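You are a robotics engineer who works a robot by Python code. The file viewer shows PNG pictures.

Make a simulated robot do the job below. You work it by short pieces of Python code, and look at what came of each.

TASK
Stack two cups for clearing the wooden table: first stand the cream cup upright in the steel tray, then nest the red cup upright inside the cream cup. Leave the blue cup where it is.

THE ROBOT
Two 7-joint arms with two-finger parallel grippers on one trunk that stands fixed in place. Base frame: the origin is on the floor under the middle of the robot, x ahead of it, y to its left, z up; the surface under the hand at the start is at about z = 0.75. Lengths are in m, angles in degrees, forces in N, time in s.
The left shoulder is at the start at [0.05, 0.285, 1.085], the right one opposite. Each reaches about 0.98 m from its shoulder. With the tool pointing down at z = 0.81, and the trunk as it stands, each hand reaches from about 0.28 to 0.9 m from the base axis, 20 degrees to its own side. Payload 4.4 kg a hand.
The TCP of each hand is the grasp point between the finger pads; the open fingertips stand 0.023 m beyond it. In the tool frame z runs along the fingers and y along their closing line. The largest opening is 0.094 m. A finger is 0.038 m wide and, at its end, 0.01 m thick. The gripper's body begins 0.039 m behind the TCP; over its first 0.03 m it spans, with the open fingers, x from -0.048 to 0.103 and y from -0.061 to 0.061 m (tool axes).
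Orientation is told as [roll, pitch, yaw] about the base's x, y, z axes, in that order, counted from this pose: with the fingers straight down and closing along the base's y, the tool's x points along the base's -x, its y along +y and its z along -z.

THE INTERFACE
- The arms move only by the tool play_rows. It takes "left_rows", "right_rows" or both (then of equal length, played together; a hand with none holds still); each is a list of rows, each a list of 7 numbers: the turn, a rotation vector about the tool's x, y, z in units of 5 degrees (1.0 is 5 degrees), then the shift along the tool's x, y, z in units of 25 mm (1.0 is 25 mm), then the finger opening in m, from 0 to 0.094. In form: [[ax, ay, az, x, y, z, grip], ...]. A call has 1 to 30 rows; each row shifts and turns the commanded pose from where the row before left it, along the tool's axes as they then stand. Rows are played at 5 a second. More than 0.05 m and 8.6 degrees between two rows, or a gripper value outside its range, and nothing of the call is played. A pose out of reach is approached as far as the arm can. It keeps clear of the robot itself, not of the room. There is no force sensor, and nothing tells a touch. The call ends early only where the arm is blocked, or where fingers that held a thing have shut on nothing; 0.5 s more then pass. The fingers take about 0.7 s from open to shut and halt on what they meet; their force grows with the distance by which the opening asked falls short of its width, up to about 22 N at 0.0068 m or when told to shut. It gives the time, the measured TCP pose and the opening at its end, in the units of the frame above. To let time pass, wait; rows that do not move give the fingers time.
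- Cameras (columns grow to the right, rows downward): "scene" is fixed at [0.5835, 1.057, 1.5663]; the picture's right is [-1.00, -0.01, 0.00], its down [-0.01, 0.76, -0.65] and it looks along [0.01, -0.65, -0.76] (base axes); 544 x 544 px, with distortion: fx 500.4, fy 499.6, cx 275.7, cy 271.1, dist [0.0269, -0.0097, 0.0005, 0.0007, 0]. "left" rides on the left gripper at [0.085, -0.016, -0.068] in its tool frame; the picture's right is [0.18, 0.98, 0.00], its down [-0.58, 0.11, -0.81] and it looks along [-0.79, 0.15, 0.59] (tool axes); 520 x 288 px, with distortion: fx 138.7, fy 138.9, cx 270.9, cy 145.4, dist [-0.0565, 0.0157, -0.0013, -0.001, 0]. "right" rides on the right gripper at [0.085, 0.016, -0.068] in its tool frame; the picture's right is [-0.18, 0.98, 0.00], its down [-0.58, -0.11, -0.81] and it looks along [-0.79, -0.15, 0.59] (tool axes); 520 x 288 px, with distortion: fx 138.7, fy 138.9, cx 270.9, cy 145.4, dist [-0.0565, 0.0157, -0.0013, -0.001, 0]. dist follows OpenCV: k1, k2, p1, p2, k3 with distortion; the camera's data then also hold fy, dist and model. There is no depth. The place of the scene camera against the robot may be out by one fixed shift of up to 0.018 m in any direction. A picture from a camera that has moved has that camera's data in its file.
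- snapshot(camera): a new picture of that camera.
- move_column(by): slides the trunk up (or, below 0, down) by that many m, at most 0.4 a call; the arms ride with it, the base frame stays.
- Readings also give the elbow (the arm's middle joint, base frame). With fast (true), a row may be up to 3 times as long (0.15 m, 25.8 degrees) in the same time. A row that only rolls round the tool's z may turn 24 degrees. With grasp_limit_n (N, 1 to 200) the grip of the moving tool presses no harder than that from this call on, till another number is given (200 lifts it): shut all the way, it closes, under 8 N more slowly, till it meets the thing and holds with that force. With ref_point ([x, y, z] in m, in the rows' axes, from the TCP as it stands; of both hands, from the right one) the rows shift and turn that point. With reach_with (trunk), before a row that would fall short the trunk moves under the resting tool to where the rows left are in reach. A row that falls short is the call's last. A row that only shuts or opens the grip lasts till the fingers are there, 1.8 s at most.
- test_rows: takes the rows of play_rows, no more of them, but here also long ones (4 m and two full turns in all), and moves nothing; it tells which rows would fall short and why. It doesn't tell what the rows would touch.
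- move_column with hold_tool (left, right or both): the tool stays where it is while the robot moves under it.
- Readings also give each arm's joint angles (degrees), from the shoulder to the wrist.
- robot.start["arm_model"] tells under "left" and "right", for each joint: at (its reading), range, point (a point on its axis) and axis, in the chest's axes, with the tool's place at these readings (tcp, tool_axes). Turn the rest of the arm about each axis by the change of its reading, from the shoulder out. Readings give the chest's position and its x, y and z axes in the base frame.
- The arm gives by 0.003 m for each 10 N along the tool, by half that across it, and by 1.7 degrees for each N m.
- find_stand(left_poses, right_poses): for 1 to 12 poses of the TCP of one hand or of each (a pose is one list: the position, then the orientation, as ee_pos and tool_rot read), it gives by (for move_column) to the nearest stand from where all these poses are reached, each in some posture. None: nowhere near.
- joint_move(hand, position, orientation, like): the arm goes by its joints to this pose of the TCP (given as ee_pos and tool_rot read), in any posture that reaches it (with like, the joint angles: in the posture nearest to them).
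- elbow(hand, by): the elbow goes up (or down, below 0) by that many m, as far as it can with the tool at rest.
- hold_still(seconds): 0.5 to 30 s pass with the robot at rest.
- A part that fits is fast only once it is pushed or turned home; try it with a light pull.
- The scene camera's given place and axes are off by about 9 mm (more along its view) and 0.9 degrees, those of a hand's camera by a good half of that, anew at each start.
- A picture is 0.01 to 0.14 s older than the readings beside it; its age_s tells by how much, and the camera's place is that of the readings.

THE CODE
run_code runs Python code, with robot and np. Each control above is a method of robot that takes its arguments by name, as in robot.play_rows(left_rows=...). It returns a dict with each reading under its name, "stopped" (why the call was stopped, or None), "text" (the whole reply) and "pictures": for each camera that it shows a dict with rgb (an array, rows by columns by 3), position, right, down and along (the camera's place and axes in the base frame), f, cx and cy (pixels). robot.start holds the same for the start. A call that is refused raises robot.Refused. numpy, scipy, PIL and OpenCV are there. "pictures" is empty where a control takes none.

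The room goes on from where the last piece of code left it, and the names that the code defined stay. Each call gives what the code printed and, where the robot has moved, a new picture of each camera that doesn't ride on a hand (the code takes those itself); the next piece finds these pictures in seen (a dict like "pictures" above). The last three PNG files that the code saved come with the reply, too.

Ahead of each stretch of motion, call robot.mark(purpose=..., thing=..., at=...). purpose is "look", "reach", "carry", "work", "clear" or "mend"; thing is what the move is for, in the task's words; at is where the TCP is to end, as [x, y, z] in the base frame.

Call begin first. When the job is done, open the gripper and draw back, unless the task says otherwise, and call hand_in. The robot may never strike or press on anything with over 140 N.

Request:
begin()

```text
The code runs in /workdir/runs/start0.
clock: 0.0
left_ee_pos: [0.4335, 0.526, 1.1716]
left_tool_rot: [0.0, -0.1, 0.1]
left_width: 0.0941
left_joint angles: [141.9, 79.0, -111.5, 107.5, 108.8, -115.2, 30.9]
left_elbow: [0.117, 0.694, 1.1597]
right_ee_pos: [0.5055, 0.0742, 1.1416]
right_tool_rot: [0.0, 0.0, 0.0]
right_width: 0.094
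right_joint angles: [99.4, 4.2, -70.3, 87.4, -80.9, 110.5, -93.4]
right_elbow: [0.4623, -0.2971, 1.1613]
trunk travel left (down, up): [-0.165, 0.399]
chest position: [0.0013, 0.0001, 1.0869]
chest axes: [[1.0, 0.0, 0.0], [0.0, 1.0, 0.0], [0.0, 0.0, 1.0]]
at 0 s; pictures: scene
```

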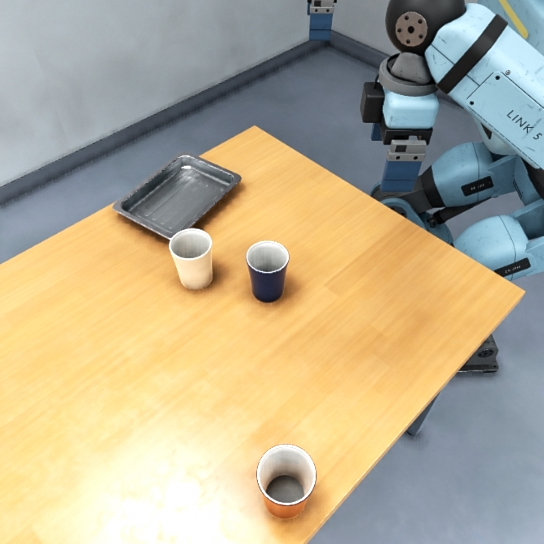

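```python
import cv2, json
from PIL import Image
print(robot.start.keys())
for k,v in robot.start.items():
    if k not in ('pictures',): print(k, v)
P={}
for c in ['scene','left','right']:
    r=robot.snapshot(camera=c)
    p=r['pictures'][c]; P[c]=p
    print(c,{k:v for k,v in p.items() if k!='rgb'})
def save(p,name,s=2,box=None):
    im=p['rgb'] if isinstance(p,dict) else p
    if box: im=im[box[1]:box[3],box[0]:box[2]]
    im=cv2.resize(np.ascontiguousarray(im),None,fx=s,fy=s,interpolation=cv2.INTER_CUBIC)
    Image.fromarray(im).save(name)
save(P['scene'],'scene.png',2);save(P['left'],'left.png',2);save(P['right'],'right.png',2)
```

```text
dict_keys(['stopped', 'text', 'clock', 'left_ee_pos', 'left_tool_rot', 'left_width', 'left_joint angles', 'left_elbow', 'right_ee_pos', 'right_tool_rot', 'right_width', 'right_joint angles', 'right_elbow', 'trunk travel left (down, up)', 'chest position', 'chest axes', 'pictures', 'arm_model'])
stopped None
text clock: 0.0
left_ee_pos: [0.4335, 0.526, 1.1716]
left_tool_rot: [0.0, -0.1, 0.1]
left_width: 0.0941
left_joint angles: [141.9, 79.0, -111.5, 107.5, 108.8, -115.2, 30.9]
left_elbow: [0.117, 0.694, 1.1597]
right_ee_pos: [0.5055, 0.0742, 1.1416]
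right_tool_rot: [0.0, 0.0, 0.0]
right_width: 0.094
right_joint angles: [99.4, 4.2, -70.3, 87.4, -80.9, 110.5, -93.4]
right_elbow: [0.4623, -0.2971, 1.1613]
trunk travel left (down, up): [-0.165, 0.399]
chest position: [0.0013, 0.0001, 1.0869]
chest axes: [[1.0, 0.0, 0.0], [0.0, 1.0, 0.0], [0.0, 0.0, 1.0]]
clock 0.0
left_ee_pos [0.4335, 0.526, 1.1716]
left_tool_rot [0.0, -0.1, 0.1]
left_width 0.0941
left_joint angles [141.9, 79.0, -111.5, 107.5, 108.8, -115.2, 30.9]
left_elbow [0.117, 0.694, 1.1597]
right_ee_pos [0.5055, 0.0742, 1.1416]
right_tool_rot [0.0, 0.0, 0.0]
right_width 0.094
right_joint angles [99.4, 4.2, -70.3, 87.4, -80.9, 110.5, -93.4]
right_elbow [0.4623, -0.2971, 1.1613]
trunk travel left (down, up) [-0.165, 0.399]
chest position [0.0013, 0.0001, 1.0869]
chest axes [[1.0, 0.0, 0.0], [0.0, 1.0, 0.0], [0.0, 0.0, 1.0]]
arm_model {'left': {'at': [141.91, 79.05, -111.47, 107.54, 108.78, -115.17, 30.89], 'range': [[-66.0, 170.0], [-23.0, 147.0], [-147.0, 147.0], [2.0, 144.0], [-164.0, 164.0], [-115.0, 115.0], [-172.0, 172.0]], 'point': [[0.05, 0.2094, 0.0], [0.05, 0.285, 0.0], [0.0648, 0.4087, 0.0188], [0.1163, 0.6938, 0.0727], [0.2231, 0.652, 0.1329], [0.4343, 0.5257, 0.2486], [0.4343, 0.5257, 0.1936]], 'axis': [[0.0, -1.0, 0.0], [-0.7871, 0.0, 0.6169], [-0.1172, -0.9818, -0.1495], [0.5107, 0.0695, -0.8569], [-0.7768, 0.4645, -0.4253], [-0.5133, -0.8582, 0.0001], [0.0001, 0.0001, 1.0]], 'slides': [False, False, False, False, False, False, False], 'tcp': [0.4343, 0.5257, 0.0866], 'tool_axes': [[-1.0, -0.0001, 0.0001], [-0.0001, 1.0, -0.0001], [-0.0001, -0.0001, -1.0]]}, 'right': {'at': [99.44, 4.19, -70.3, 87.45, -80.9, 110.54, -93.44], 'range': [[-66.0, 170.0], [-23.0, 147.0], [-147.0, 147.0], [2.0, 144.0], [-164.0, 164.0], [-115.0, 115.0], [-172.0, 172.0]], 'point':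 [[0.05, -0.2094, 0.0], [0.05, -0.285, 0.0], [0.174, -0.2942, 0.0206], [0.4635, -0.2969, 0.0756], [0.4903, -0.1795, 0.1235], [0.5056, 0.0747, 0.2189], [0.5056, 0.0747, 0.1639]], 'axis': [[0.0, -1.0, 0.0], [0.1641, 0.0, -0.9865], [0.9838, -0.073, 0.1636], [-0.1787, -0.3363, 0.9247], [0.0563, 0.9348, 0.3508], [-0.9982, 0.0602, -0.0001], [0.0001, -0.0001, -1.0]], 'slides': [False, False, False, False, False, False, False], 'tcp': [0.5056, 0.0747, 0.0569], 'tool_axes': [[-1.0, 0.0001, -0.0001], [0.0001, 1.0, -0.0001], [0.0001, -0.0001, -1.0]]}}
scene {'position': array([0.5835, 1.057 , 1.5663]), 'right': array([-0.9999, -0.0134,  0.    ]), 'down': array([-0.0102,  0.7591, -0.6509]), 'along': array([ 0.0087, -0.6508, -0.7592]), 'f': 500.4, 'cx': 275.7, 'cy': 271.1, 'fy': 499.6, 'dist': array([ 0.0269, -0.0097,  0.0005,  0.0007,  0.    ]), 'model': 'radial', 'age_s': 0.029}
left {'position': array([0.3488, 0.5096, 1.2399]), 'right': array([-0.1847,  0.9828, -0.0012]), 'down': array([0.5808, 0.1101, 0.8066]), 'along': array([ 0.7928,  0.1484, -0.5912]), 'f': 138.7, 'cx': 270.9, 'cy': 145.4, 'fy': 138.9, 'dist': array([-0.0565,  0.0157, -0.0013, -0.001 ,  0.    ]), 'model': 'radial', 'age_s': 0.047}
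right {'position': array([0.4203, 0.0907, 1.2111]), 'right': array([ 1.855e-01,  9.827e-01, -1.000e-04]), 'down': array([ 0.5807, -0.1096,  0.8068]), 'along': array([ 0.7928, -0.1497, -0.5909]), 'f': 138.7, 'cx': 270.9, 'cy': 145.4, 'fy': 138.9, 'dist': array([-0.0565,  0.0157, -0.0013, -0.001 ,  0.    ]), 'model': 'radial', 'age_s': 0.035}
at 0 s; pictures: scene.png, left.png, right.png
```

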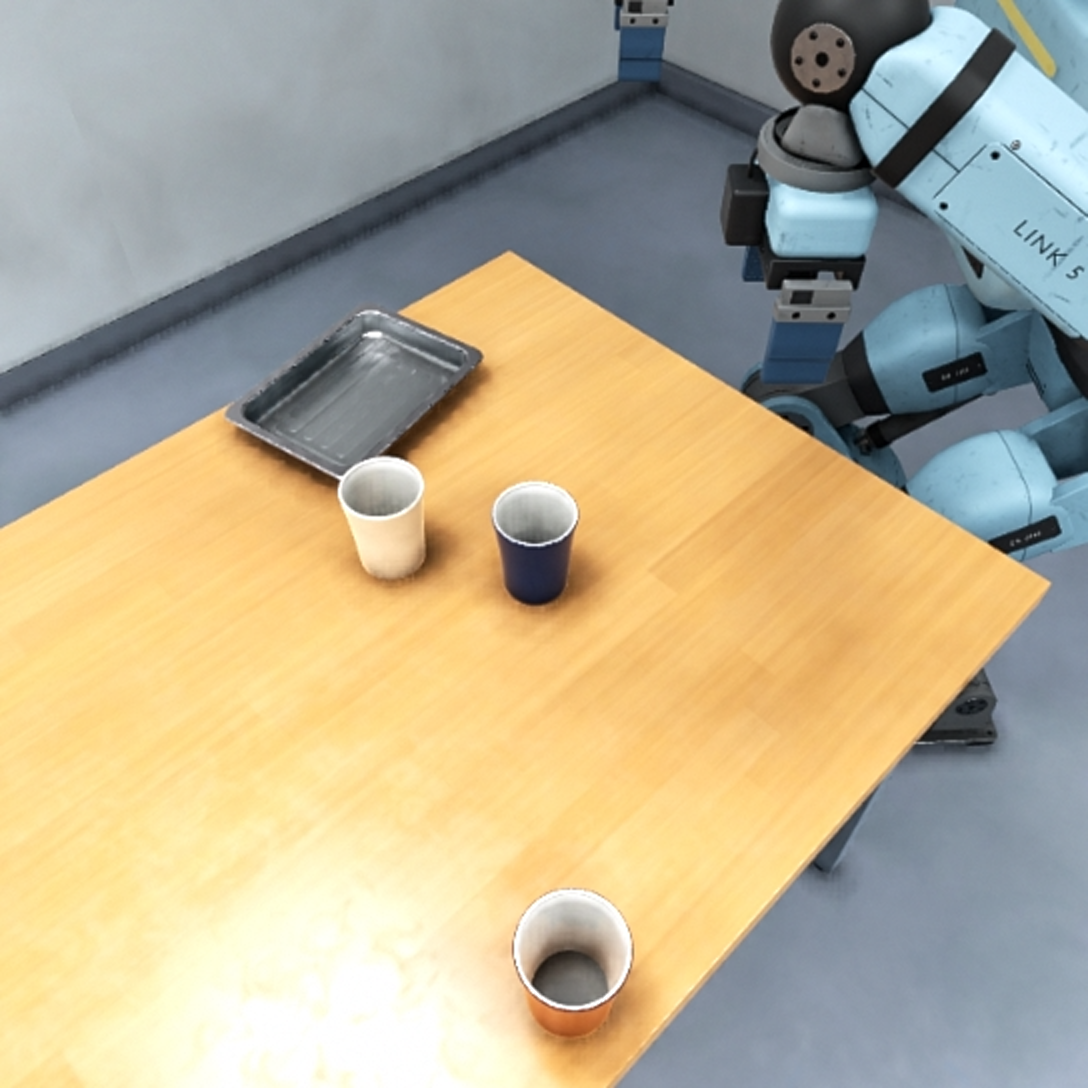

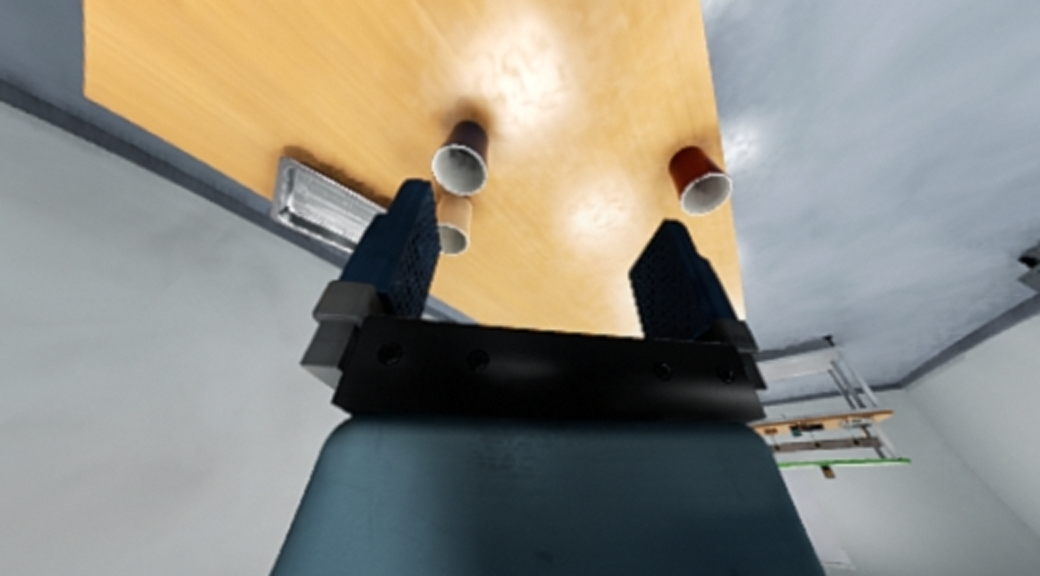

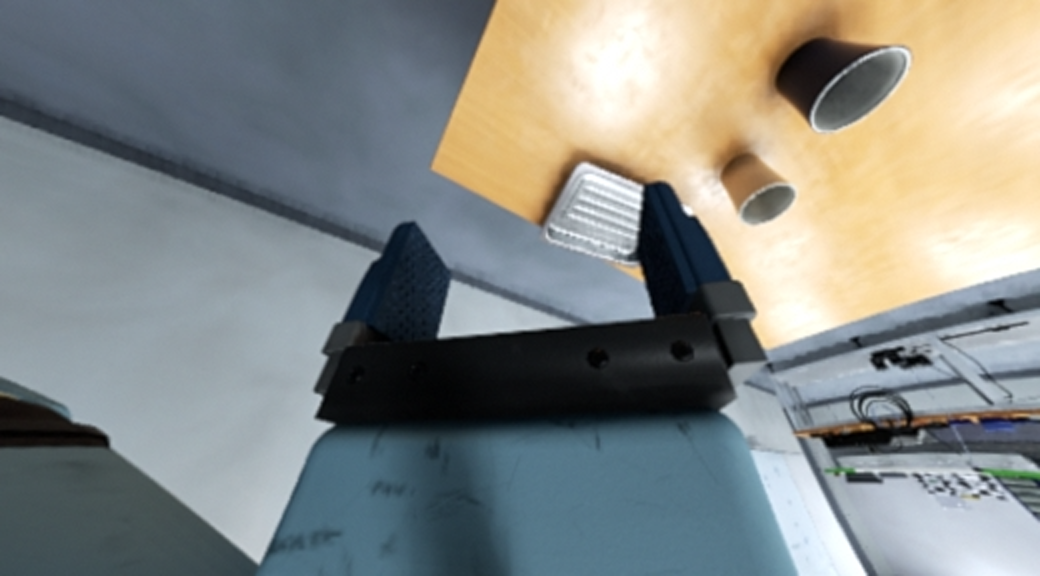

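```python
def K(p): return np.array([[p['f'],0,p['cx']],[0,p['fy'],p['cy']],[0,0,1.]])
def Rc(p): return np.array([p['right'],p['down'],p['along']],float)
def proj(p,X):
    X=np.atleast_2d(np.array(X,float)); c=(X-p['position'])@Rc(p).T
    uv,_=cv2.projectPoints(c.reshape(-1,1,3),np.zeros(3),np.zeros(3),K(p),np.array(p['dist'],float))
    return uv.reshape(-1,2)
def ray(p,uv):
    uv=np.array(uv,float).reshape(-1,1,2)
    n=cv2.undistortPointsIter(uv,K(p),np.array(p['dist'],float),None,None,(3,100,1e-9)).reshape(-1,2)
    d=np.c_[n,np.ones(len(n))]@Rc(p)
    return d/np.linalg.norm(d,axis=1)[:,None]
def onz(p,uv,z):
    d=ray(p,uv); t=(z-p['position'][2])/d[:,2]
    return p['position']+d*t[:,None]
def crop(p,box,s):
    im=p['rgb'][box[1]:box[3],box[0]:box[2]]
    return cv2.resize(np.ascontiguousarray(im),None,fx=s,fy=s,interpolation=cv2.INTER_CUBIC)
save(P['scene'],'a.png',5,(100,140,310,320))
save(P['scene'],'b.png',8,(235,425,345,535))
a=crop(P['left'],(200,45,270,135),7);b=crop(P['left'],(315,45,385,135),7);c=crop(P['right'],(350,10,470,120),6)
W=np.zeros((660,490*2+720,3),np.uint8);W[:630,:490]=a;W[:630,490:980]=b;W[:,980:]=c
Image.fromarray(W).save('c.png')
print(onz(P['scene'],[[254.5,125],[525,291.5],[307,543],[0,264]],0.75))
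print(onz(P['left'],[[42,47]],0.75),onz(P['right'],[[215.5,84]],0.75))
```

```text
[[ 0.66097123 -0.1933247   0.75      ]
 [ 0.07810027  0.40570762  0.75      ]
 [ 0.54038105  0.87929622  0.75      ]
 [ 1.18920586  0.34478298  0.75      ]]
[[ 0.63798219 -0.15014362  0.75      ]] [[ 0.64127496 -0.15082994  0.75      ]]
at 0 s; pictures: a.png, b.png, c.png
```

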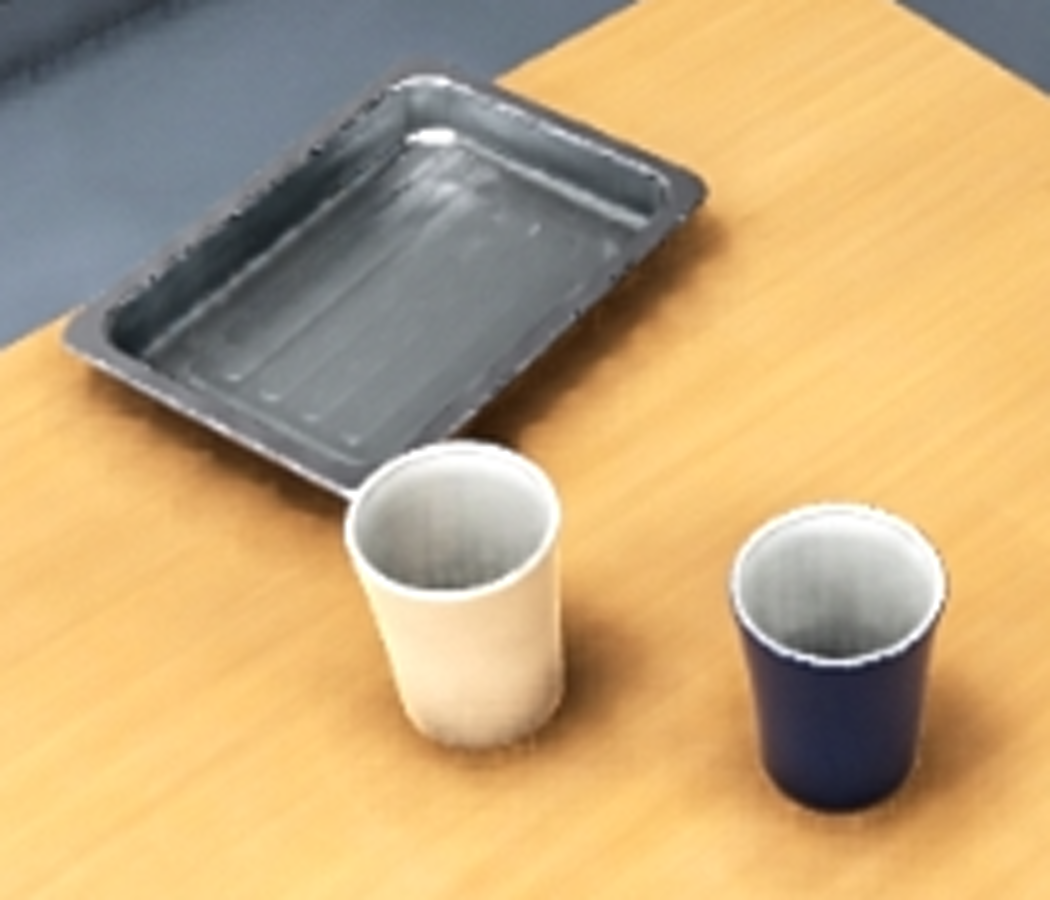

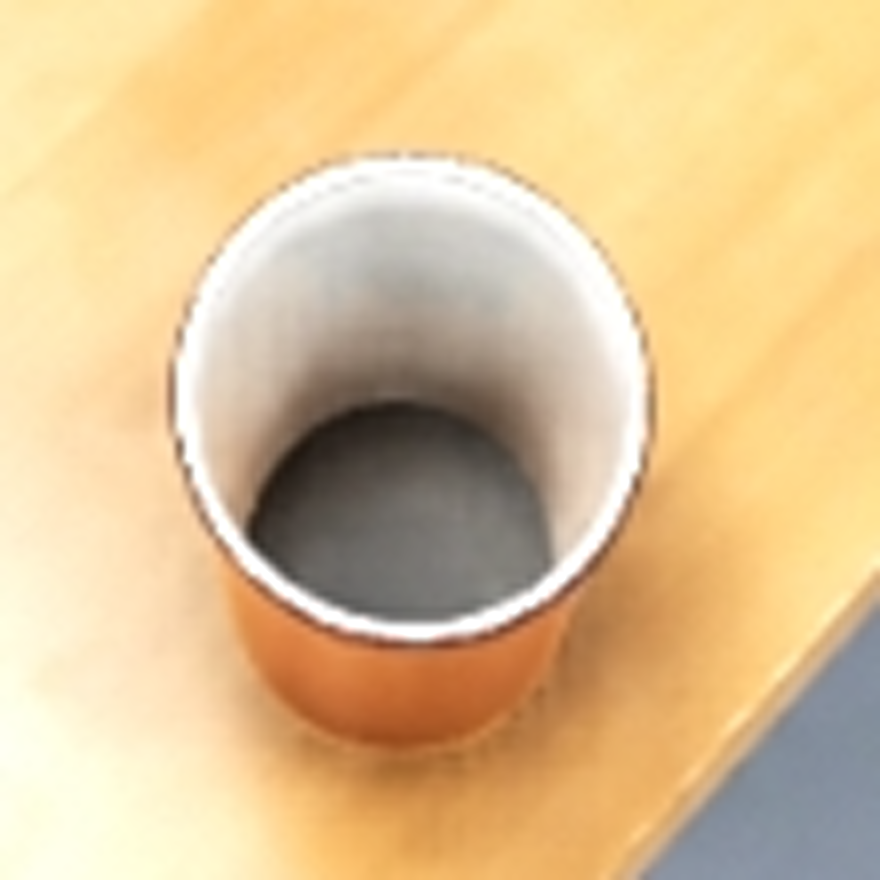

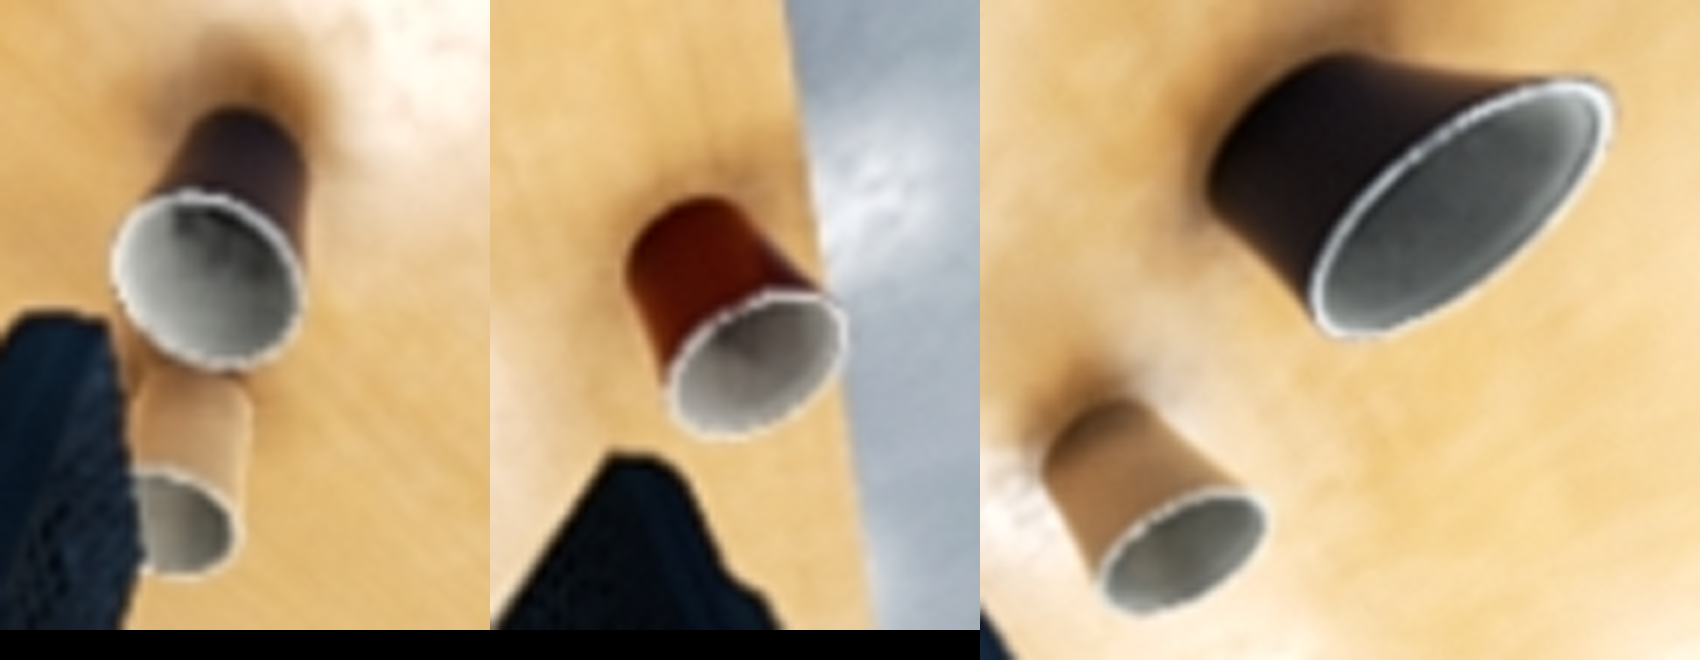

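```python
from scipy.optimize import least_squares
from scipy.spatial.transform import Rotation as Rot
def cv(pts,box,s,off=0): 
    a=np.array(pts,float); a[:,0]-=off
    return (a+0.5)/s-0.5+np.array(box)
obs=[] # cam, cup, kind, pts
obs.append(('scene','cream','rim',cv([(345,530),(465,439),(562,508),(440,601),(385,463),(535,462),(525,572),(370,580)],(100,140),5)))
obs.append(('scene','blue','rim',cv([(729,588),(838,504),(948,585),(838,668),(762,527),(915,527),(915,645),(762,645)],(100,140),5)))
obs.append(('scene','red','rim',cv([(169,395),(410,152),(656,400),(415,647),(240,222),(585,224),(585,575),(242,573)],(235,425),8)))
obs.append(('left','blue','rim',cv([(111,268),(190,189),(304,295),(228,371),(135,207),(275,228),(285,349),(145,338)],(200,45),7)))
obs.append(('left','red','rim',cv([(666,392),(795,288),(848,335),(722,439),(705,320),(815,400)],(315,45),7,490)))
obs.append(('left','cream','rim',cv([(160,464),(241,530),(185,577),(215,484),(228,563)],(200,45),7)))
obs.append(('right','blue','rim',cv([(1310,300),(1570,79),(1614,120),(1355,338),(1420,142),(1520,262)],(350,10),6,980)))
obs.append(('right','cream','rim',cv([(1097,578),(1225,487),(1270,521),(1142,614),(1150,512),(1225,587)],(350,10),6,980)))
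obs.append(('scene','cream','base',cv([(420,730),(480,749),(540,730)],(100,140),5)))
obs.append(('scene','blue','base',cv([(775,782),(838,811),(898,785)],(100,140),5)))
obs.append(('scene','red','base',cv([(265,680),(400,750),(535,680),(325,733),(475,730)],(235,425),8)))
obs.append(('left','blue','base',cv([(205,118),(243,105),(285,125)],(200,45),7)))
obs.append(('left','red','base',cv([(630,255),(660,212),(710,195)],(315,45),7,490)))
obs.append(('right','blue','base',cv([(1210,170),(1260,95),(1330,55)],(350,10),6,980)))
obs.append(('right','cream','base',cv([(1046,455),(1075,418),(1120,398)],(350,10),6,980)))
def adj(p,d):
    q=dict(p); R=Rot.from_rotvec(d[3:6]).as_matrix()
    q['position']=np.array(p['position'])+d[:3]
    for k in('right','down','along'): q[k]=R@np.array(p[k])
    return q
th=np.linspace(0,2*np.pi,360,endpoint=False)
def circ(c,z,r): return np.c_[c[0]+r*np.cos(th),c[1]+r*np.sin(th),np.full(len(th),z)]
def dcurve(uv,pts):
    out=[]
    for q in pts:
        i=np.argmin(((uv-q)**2).sum(1)); t=uv[(i+1)%len(uv)]-uv[i-1]; t/=np.linalg.norm(t)
        out.append(t[0]*(q-uv[i])[1]-t[1]*(q-uv[i])[0])
    return np.array(out)
cups=['cream','blue','red']; cams=['scene','left','right']
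corner={'scene':[254.5,125],'left':[42,47],'right':[215.5,84]}
def unpack(x):
    C={c:x[2*i:2*i+2] for i,c in enumerate(cups)}
    zt,H,rr,rb=x[6:10]
    Q={c:adj(P[c],x[10+6*i:16+6*i]) for i,c in enumerate(cams)}
    return C,zt,H,rr,rb,Q,x[28:30]
def res(x):
    C,zt,H,rr,rb,Q,cn=unpack(x); r=[]
    for cam,cup,kind,pts in obs:
        X=circ(C[cup],zt+H,rr) if kind=='rim' else circ(C[cup],zt,rb)
        r+=list(dcurve(proj(Q[cam],X),pts)/(0.4 if kind=='rim' else 0.7))
    for c in cams: r+=list((proj(Q[c],[cn[0],cn[1],zt])[0]-corner[c])/0.7)
    r+=list(x[10:13]/0.012)+list(x[13:16]/np.radians(0.6))
    for o in(16,22): r+=list(x[o:o+3]/0.003)+list(x[o+3:o+6]/np.radians(0.35))
    r.append((zt-0.75)/0.01)
    return np.array(r)
x0=np.r_[0.76,0.36,0.6,0.41,0.56,0.83,0.75,0.11,0.045,0.03,np.zeros(18),0.64,-0.15]
s=least_squares(res,x0,x_scale=0.01); np.set_printoptions(precision=4,suppress=True,linewidth=150)
print(s.x, s.cost,len(s.fun)); print(np.sqrt(np.diag(np.linalg.inv(s.jac.T@s.jac)))); print(s.fun)
```

```text
[ 0.7474  0.3987  0.5987  0.4298  0.565   0.8275  0.7423  0.1046  0.0415  0.0312  0.0002  0.0006 -0.0137  0.0111  0.0091 -0.0049  0.0011  0.
 -0.0001  0.0051 -0.0031  0.0008 -0.0011 -0.0001  0.0017  0.0009 -0.0016  0.0027  0.6451 -0.1549] 22.214515275036515 103
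[0.0042 0.0029 0.0032 0.0027 0.0034 0.0048 0.0051 0.0018 0.0004 0.0008 0.0049 0.0067 0.0048 0.0032 0.0042 0.0045 0.0025 0.0026 0.0023 0.0027 0.0044
 0.0042 0.0025 0.0028 0.0024 0.0047 0.0042 0.0043 0.0045 0.0063]
[-0.293   1.3967  0.2668  0.9837  0.5638  0.4638 -0.7365  1.2413 -0.565  -0.2244  0.1307  0.1615 -0.2743  0.0071  0.4569 -0.0986  0.4129 -1.1234
  0.3041 -0.6304 -0.4594  0.4234 -0.6418 -0.0482  0.0117  0.3235 -0.5748  1.285  -0.0045  0.1559  0.5166  1.4593 -0.9287  0.1468 -0.779  -0.0461
  1.0585  0.4722  0.6827  0.0959  0.2413  1.6087  0.17   -0.9236 -0.7858 -0.392  -1.3987  0.7865  1.6833  0.0745 -0.3124 -1.2    -0.6361  0.8024
  1.2254  0.7678  0.1067  1.0491 -0.8878 -0.936  -1.3446  0.5901 -0.182   0.3848  0.3425 -0.3808 -0.6261  0.2213  0.235  -0.4592  0.0579  0.0645
  0.1334  0.1552 -0.1394  0.1046  0.2831  0.4477  0.4435 -0.4592  0.1704  0.4533 -0.2343 -0.3668  0.0125  0.0524 -1.145   1.0583  0.8729 -0.4704
  0.3555  0.0039 -0.0458  0.8283 -0.5005  0.1375 -0.3587 -0.017   0.5624  0.1461 -0.2543  0.445  -0.7677]
at 0 s; pictures: none, as the robot has not moved
```

```python
C,zt,H,rr,rb,Q,cn=unpack(s.x); X0=s.x.copy()
tr=cv([(415,45),(725,185),(48,340),(385,520)],(100,140),5)
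for z in (0.765,0.775,0.785): print(z,onz(Q['scene'],tr,z),onz(Q['scene'],tr,z).mean(0))
fl=cv([(432,140),(650,230),(150,355)],(100,140),5); print(onz(Q['scene'],fl,zt+0.003))
a=crop(P['left'],(125,60,205,140),9);b=crop(P['right'],(265,65,355,145),9)
Image.fromarray(np.hstack([a,b])).save('a.png')
a=crop(P['scene'],(160,220,230,310),10);b=crop(P['scene'],(235,225,305,315),10)
Image.fromarray(np.hstack([a,b])).save('b.png')
save(P['left'],'c.png',5,(130,70,410,230))
print(robot.find_stand(left_poses=[[0.747,0.399,0.84,0,0,0],[0.747,0.399,0.95,0,0,0],[0.565,0.8275,0.84,0,0,0],[0.565,0.8275,1.0,0,0,0],[0.81,0.12,0.84,0,0,0],[0.81,0.12,1.0,0,0,0]]))
```

```text
0.765 [[ 0.8251 -0.0103  0.765 ]
 [ 0.6605  0.0979  0.765 ]
 [ 0.9638  0.2142  0.765 ]
 [ 0.7955  0.3238  0.765 ]] [0.8112 0.1564 0.765 ]
0.775 [[0.8221 0.0032 0.775 ]
 [0.6595 0.1101 0.775 ]
 [0.9589 0.2249 0.775 ]
 [0.7928 0.3331 0.775 ]] [0.8083 0.1678 0.775 ]
0.785 [[0.819  0.0168 0.785 ]
 [0.6586 0.1222 0.785 ]
 [0.9541 0.2356 0.785 ]
 [0.7901 0.3424 0.785 ]] [0.8054 0.1793 0.785 ]
[[0.8126 0.0416 0.7453]
 [0.6975 0.1088 0.7453]
 [0.9239 0.2023 0.7453]]
{'stopped': None, 'text': 'by: None', 'by': None, 'pictures': {}}
at 0 s; pictures: scene, a.png, b.png, c.png
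```

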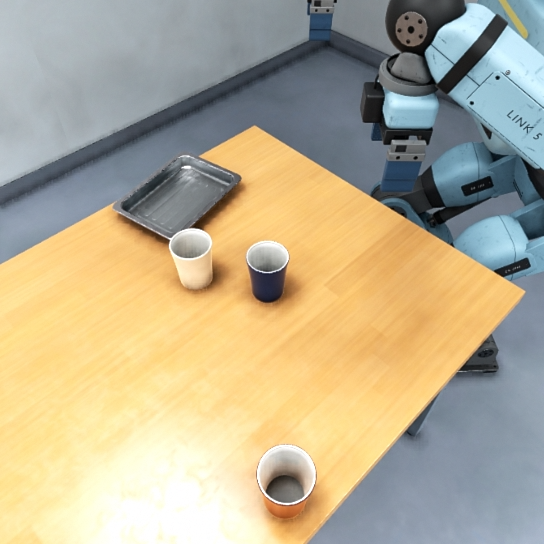

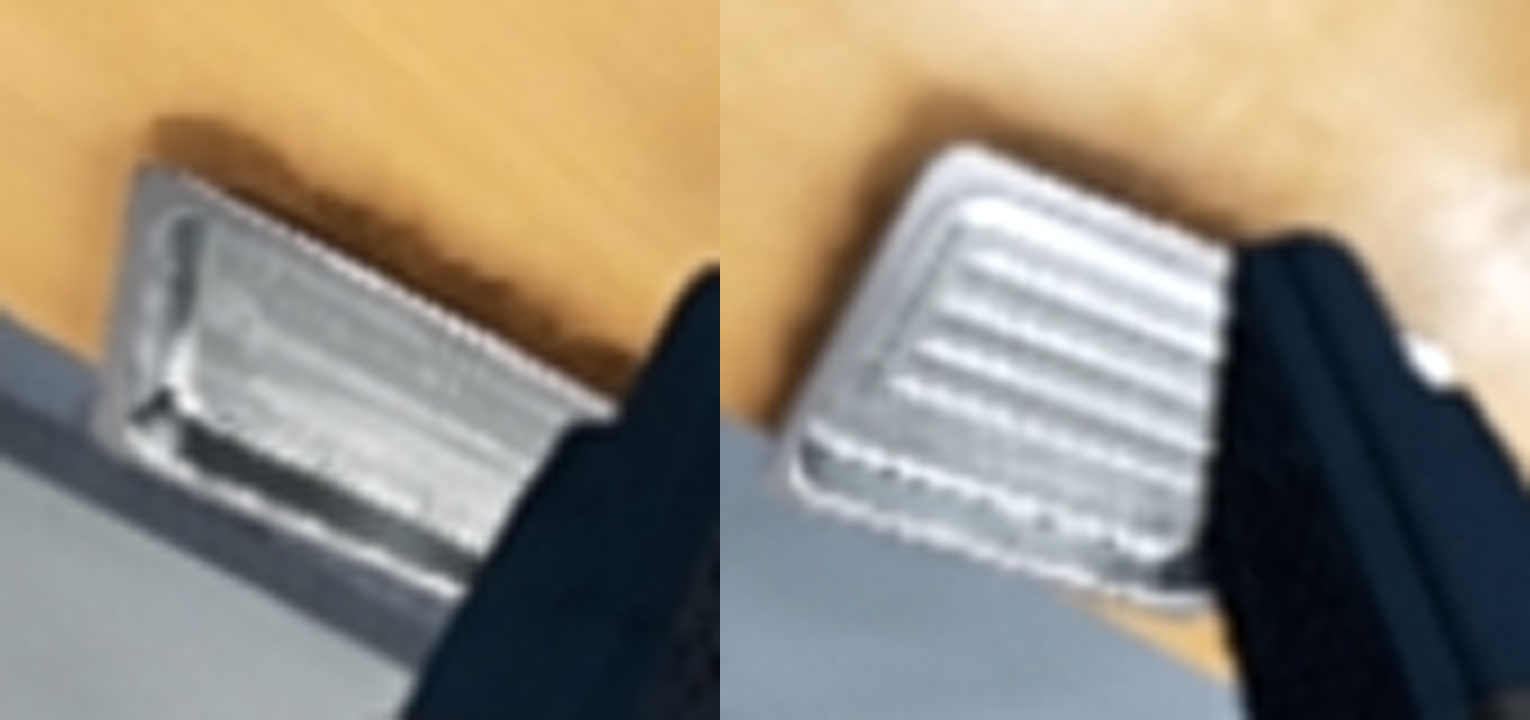

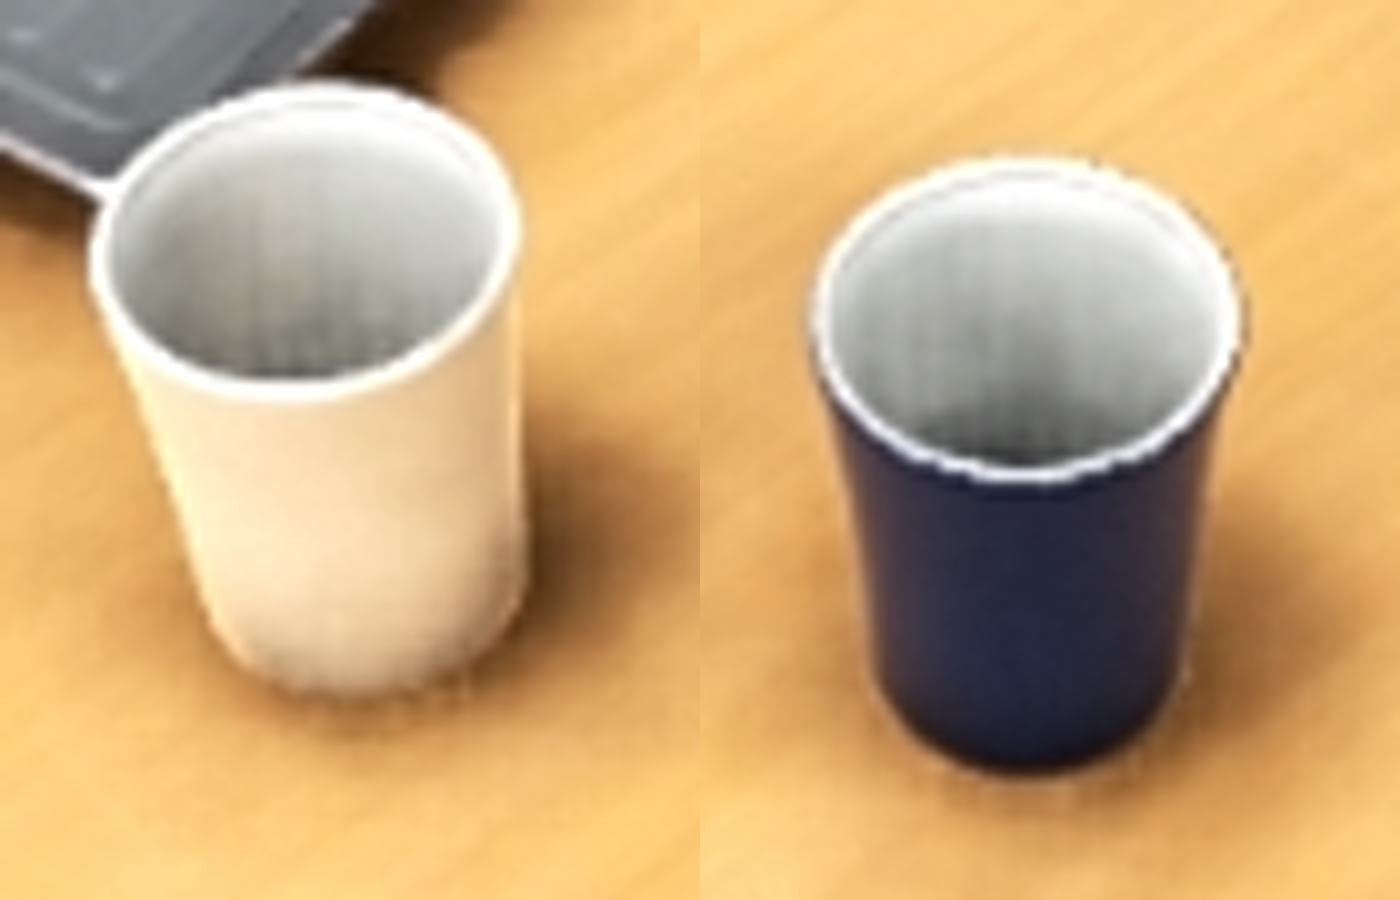

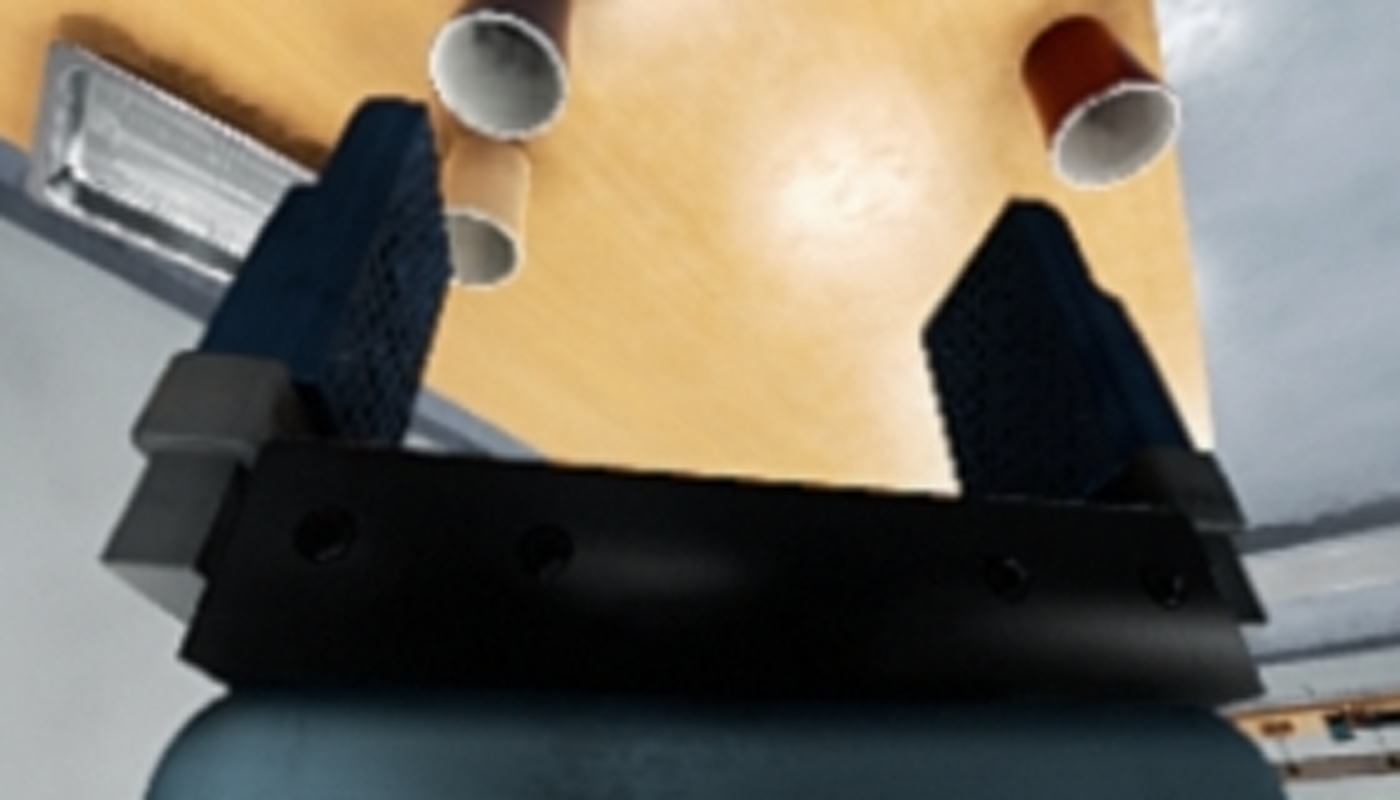

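```python
R0=np.diag([-1.,1,-1])
def RT(rpy): return Rot.from_euler('xyz',rpy,degrees=True).as_matrix()@R0
def rows_from(p0,Rm0,poses):
    rows=[];p=np.array(p0,float);R=Rm0
    for q,Rq,g in poses:
        rv=np.degrees(Rot.from_matrix(R.T@Rq).as_rotvec())/5
        d=R.T@(np.array(q)-p)/0.025
        rows.append([float(v) for v in np.r_[rv,d,g]]);p=np.array(q,float);R=Rq
    return rows
for ps in [[0.747,0.399,0.84,0,0,0],[0.747,0.399,0.95,0,0,0],[0.565,0.8275,0.84,0,0,0],[0.565,0.8275,1.0,0,0,0],[0.81,0.16,0.84,0,0,0],[0.81,0.16,1.0,0,0,0],[0.81,0.19,0.85,0,0,0],[0.80,0.2,0.85,0,0,0],[0.80,0.2,1.0,0,0,0]]:
    print(ps,robot.find_stand(left_poses=[ps])['text'],'|',robot.test_rows(left_rows=rows_from(robot.start['left_ee_pos'],RT([0,0,0]),[(ps[:3],RT(ps[3:]),0.094)]))['text'])
```

```text
[0.747, 0.399, 0.84, 0, 0, 0] by: 0.0 | every row is in reach
[0.747, 0.399, 0.95, 0, 0, 0] by: 0.0 | every row is in reach
[0.565, 0.8275, 0.84, 0, 0, 0] by: 0.0 | every row is in reach
[0.565, 0.8275, 1.0, 0, 0, 0] by: 0.0 | every row is in reach
[0.81, 0.16, 0.84, 0, 0, 0] by: 0.0 | every row is in reach
[0.81, 0.16, 1.0, 0, 0, 0] by: 0.0 | every row is in reach
[0.81, 0.19, 0.85, 0, 0, 0] by: 0.0 | every row is in reach
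[0.8, 0.2, 0.85, 0, 0, 0] by: 0.0 | every row is in reach
[0.8, 0.2, 1.0, 0, 0, 0] by: 0.0 | every row is in reach
at 0 s; pictures: scene
```

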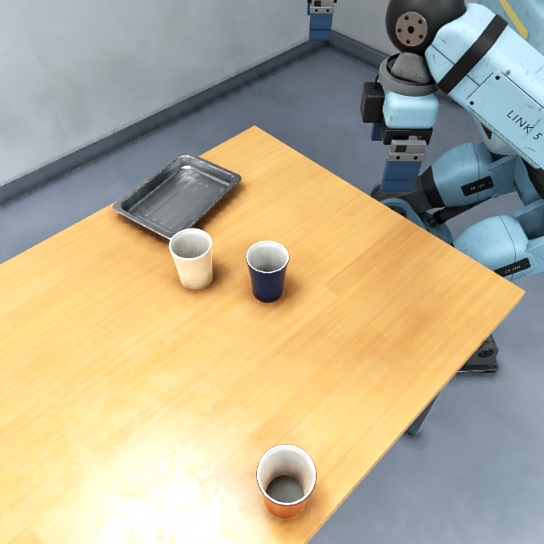

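```python
from scipy.spatial.transform import Slerp
from math import comb
cmd={'p':np.array([0.4340,0.5258,1.1716]),'R':RT([0,0,0]),'g':0.094}
def bez(cp,n=600):
    cp=np.array(cp,float);k=len(cp)-1;t=np.linspace(0,1,n)[:,None]
    return sum(comb(k,i)*t**i*(1-t)**(k-i)*cp[i] for i in range(k+1))
def plan(path,R1=None,g=None,vmax=0.042,ramp=3,nmin=2):
    path=np.array(path);L=np.r_[0,np.cumsum(np.linalg.norm(np.diff(path,axis=0),axis=1))]
    n=nmin
    while True:
        i=np.arange(n)+0.5; w=np.minimum(1,np.minimum(i,n-i)/ramp)
        if w.sum()*vmax>=L[-1]: break
        n+=1
    u=np.cumsum(w)/w.sum()
    R1=cmd['R'] if R1 is None else R1
    sl=Slerp([0,1],Rot.from_matrix([cmd['R'],R1])); g=cmd['g'] if g is None else g
    return [(np.array([np.interp(a*L[-1],L,path[:,k]) for k in range(3)]),sl(min(a,1)).as_matrix(),g) for a in u]
def play(poses,**kw):
    rows=rows_from(cmd['p'],cmd['R'],poses)
    r=robot.play_rows(left_rows=rows,**kw)
    cmd['p'],cmd['R'],cmd['g']=np.array(poses[-1][0]),poses[-1][1],poses[-1][2]
    print(len(rows),'rows; cmd',cmd['p'],'\n',r['text']); return r
def test(poses): print(len(poses),robot.test_rows(left_rows=rows_from(cmd['p'],cmd['R'],poses))['text'])
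I=RT([0,0,0])
route=[(0.747,0.399,0.95),(0.747,0.399,0.84),(0.75,0.39,0.92),(0.812,0.175,0.92),(0.812,0.175,0.84),(0.812,0.175,0.93),(0.565,0.8275,0.93),(0.565,0.8275,0.845),(0.57,0.82,1.0),(0.812,0.175,1.0),(0.812,0.175,0.88),(0.812,0.175,1.0),(0.7,0.3,1.08)]
test([(p,I,0.094) for p in route])
ps=plan(bez([cmd['p'],(0.62,0.45,1.10),(0.747,0.399,1.03),(0.747,0.399,0.915)]))
t=robot.test_rows(left_rows=rows_from(cmd['p'],cmd['R'],ps))['text'];print(t)
if 'every row' in t:
    robot.mark(purpose='reach',thing='cream cup',at=[0.747,0.399,0.845])
    r1=play(ps)
    L1=robot.snapshot(camera='left')['pictures']['left'];S1=robot.snapshot(camera='scene')['pictures']['scene'];G1=robot.snapshot(camera='right')['pictures']['right']
    save(L1,'a.png',3);save(S1,'b.png',4,(80,80,320,320));save(G1,'c.png',2)
```

```text
13 every row is in reach
every row is in reach
14 rows; cmd [0.747 0.399 0.915] 
 clock: 3.3
left_ee_pos: [0.7474, 0.3999, 0.9158]
left_tool_rot: [0.0, -0.1, 0.1]
left_width: 0.0941
left_joint angles: [103.2, 39.4, -116.2, 66.9, 106.6, -78.1, 23.4]
left_elbow: [0.3792, 0.5397, 1.154]
right_ee_pos: [0.5055, 0.0743, 1.1416]
right_tool_rot: [0.0, 0.0, 0.0]
right_width: 0.094
right_joint angles: [99.4, 4.2, -70.3, 87.5, -81.0, 110.5, -93.4]
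right_elbow: [0.4638, -0.2989, 1.1606]
left joints allow a turn about the tool's z of: [190.0, -150.0]
trunk travel left (down, up): [-0.165, 0.399]
chest position: [-0.0006, 0.0002, 1.086]
chest axes: [[1.0, -0.0001, 0.0001], [0.0001, 1.0, -0.0001], [-0.0001, 0.0001, 1.0]]
at 3 s; pictures: scene, a.png, b.png, c.png
```

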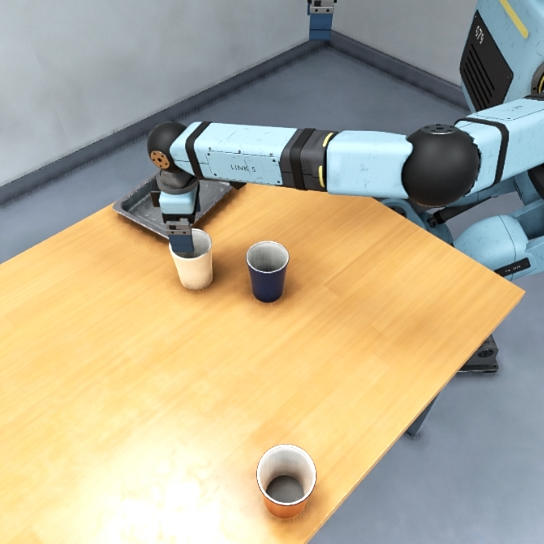

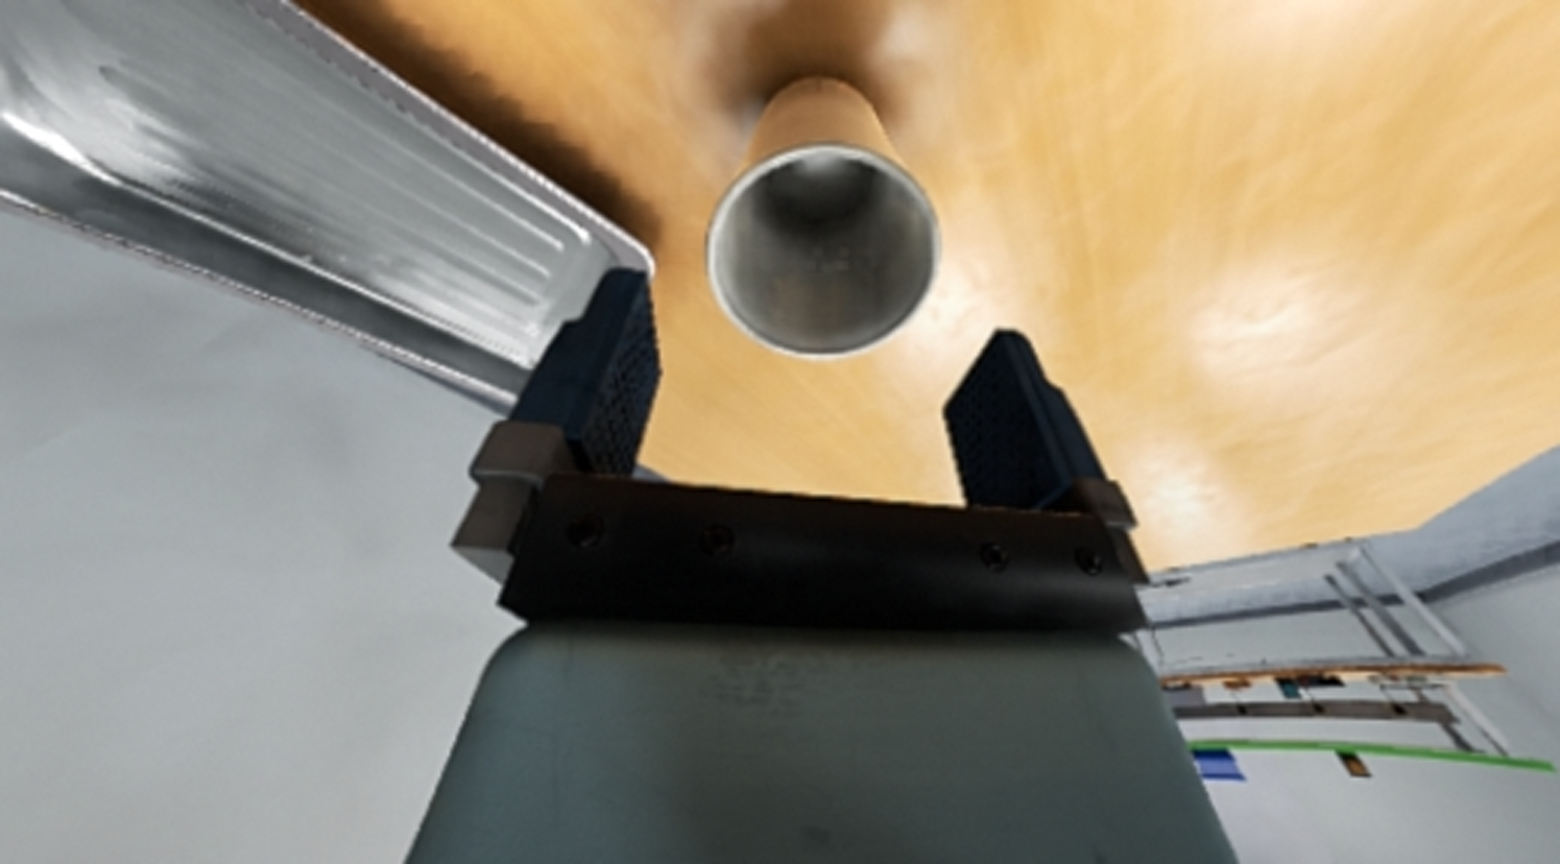

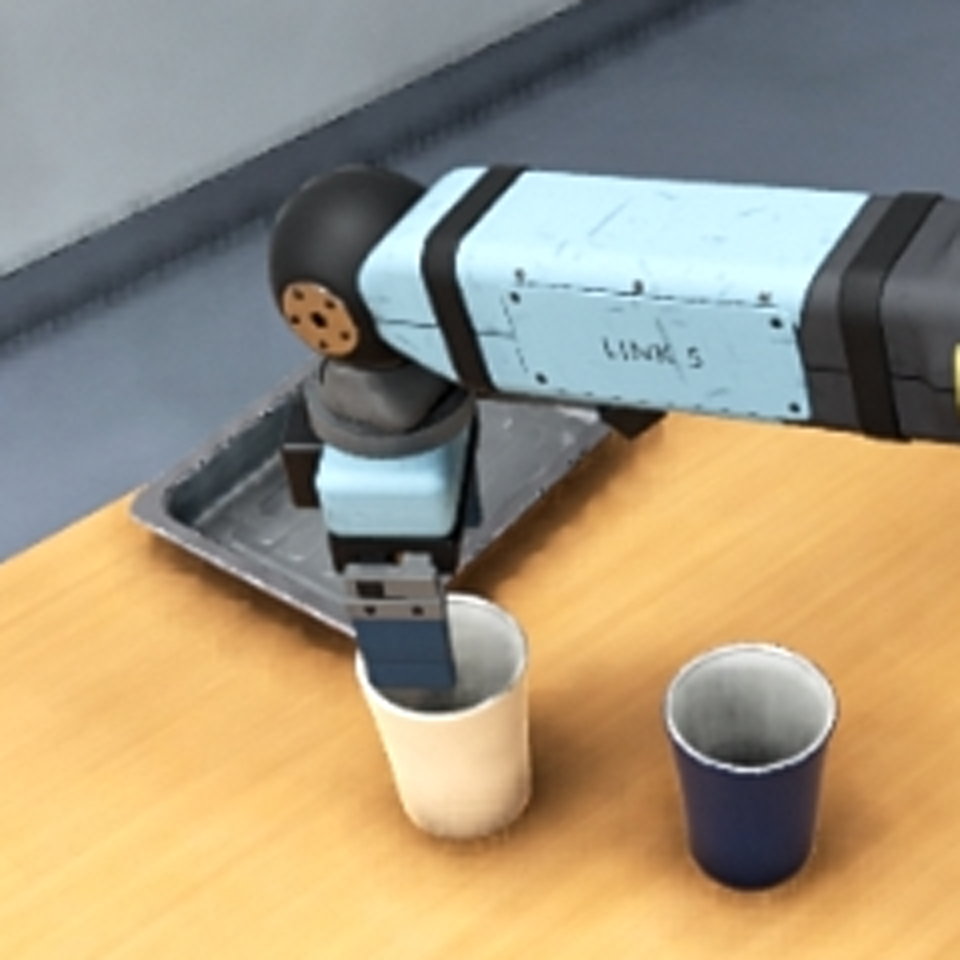

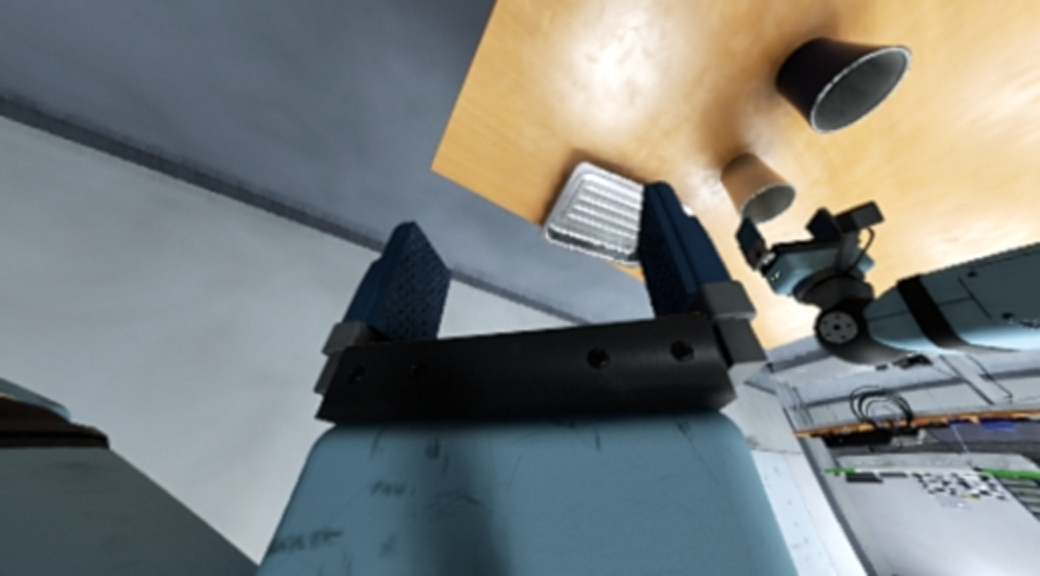

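```python
def draw(p,box,s,curves,gamma=1.0):
    im=crop(p,box,s).copy()
    if gamma!=1: im=(255*(im/255.)**gamma).astype(np.uint8)
    for X,col in curves:
        uv=(proj(p,X)-np.array(box[:2])+0.5)*s-0.5
        cv2.polylines(im,[np.round(uv*16).astype(np.int32)],True,col,1,cv2.LINE_AA,4)
    return im
def fingers(tcp,R,w):
    out=[]
    for sg in(1,-1):
        a=np.array([[0.019,sg*w/2,0.023],[-0.019,sg*w/2,0.023],[-0.019,sg*(w/2+0.01),0.023],[0.019,sg*(w/2+0.01),0.023]])
        b=np.array([[0.019,sg*w/2,0.023],[-0.019,sg*w/2,0.023],[-0.019,sg*w/2,-0.02],[0.019,sg*w/2,-0.02]])
        out+=[(np.array(tcp)+a@R.T,(0,255,0)),(np.array(tcp)+b@R.T,(255,255,0))]
    return out
cupc=lambda c,z=None:[(circ(c,(zt if z is None else z)+H,rr),(255,0,0)),(circ(c,zt if z is None else z,rb),(255,0,255))]
F1=fingers(r1['left_ee_pos'],RT(r1['left_tool_rot']),0.094)
Image.fromarray(draw(adj(L1,X0[16:22]),(170,15,380,185),7,F1+cupc(C['cream']),0.6)).save('a.png')
a=draw(adj(S1,X0[10:16]),(155,210,225,300),8,F1+cupc(C['cream']))
b=draw(Q['scene'],(365,120,435,210),8,fingers(robot.start['left_ee_pos'],I,0.094))
c=draw(Q['scene'],(290,0,350,90),8,fingers(robot.start['right_ee_pos'],I,0.094))
Image.fromarray(np.hstack([a,b,c])).save('b.png')
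Image.fromarray(draw(adj(G1,X0[22:28]),(170,60,450,185),6,F1+cupc(C['cream'])+fingers(robot.start['right_ee_pos'],I,0.094),0.6)).save('c.png')
```

```text
at 3 s; pictures: a.png, b.png, c.png
```

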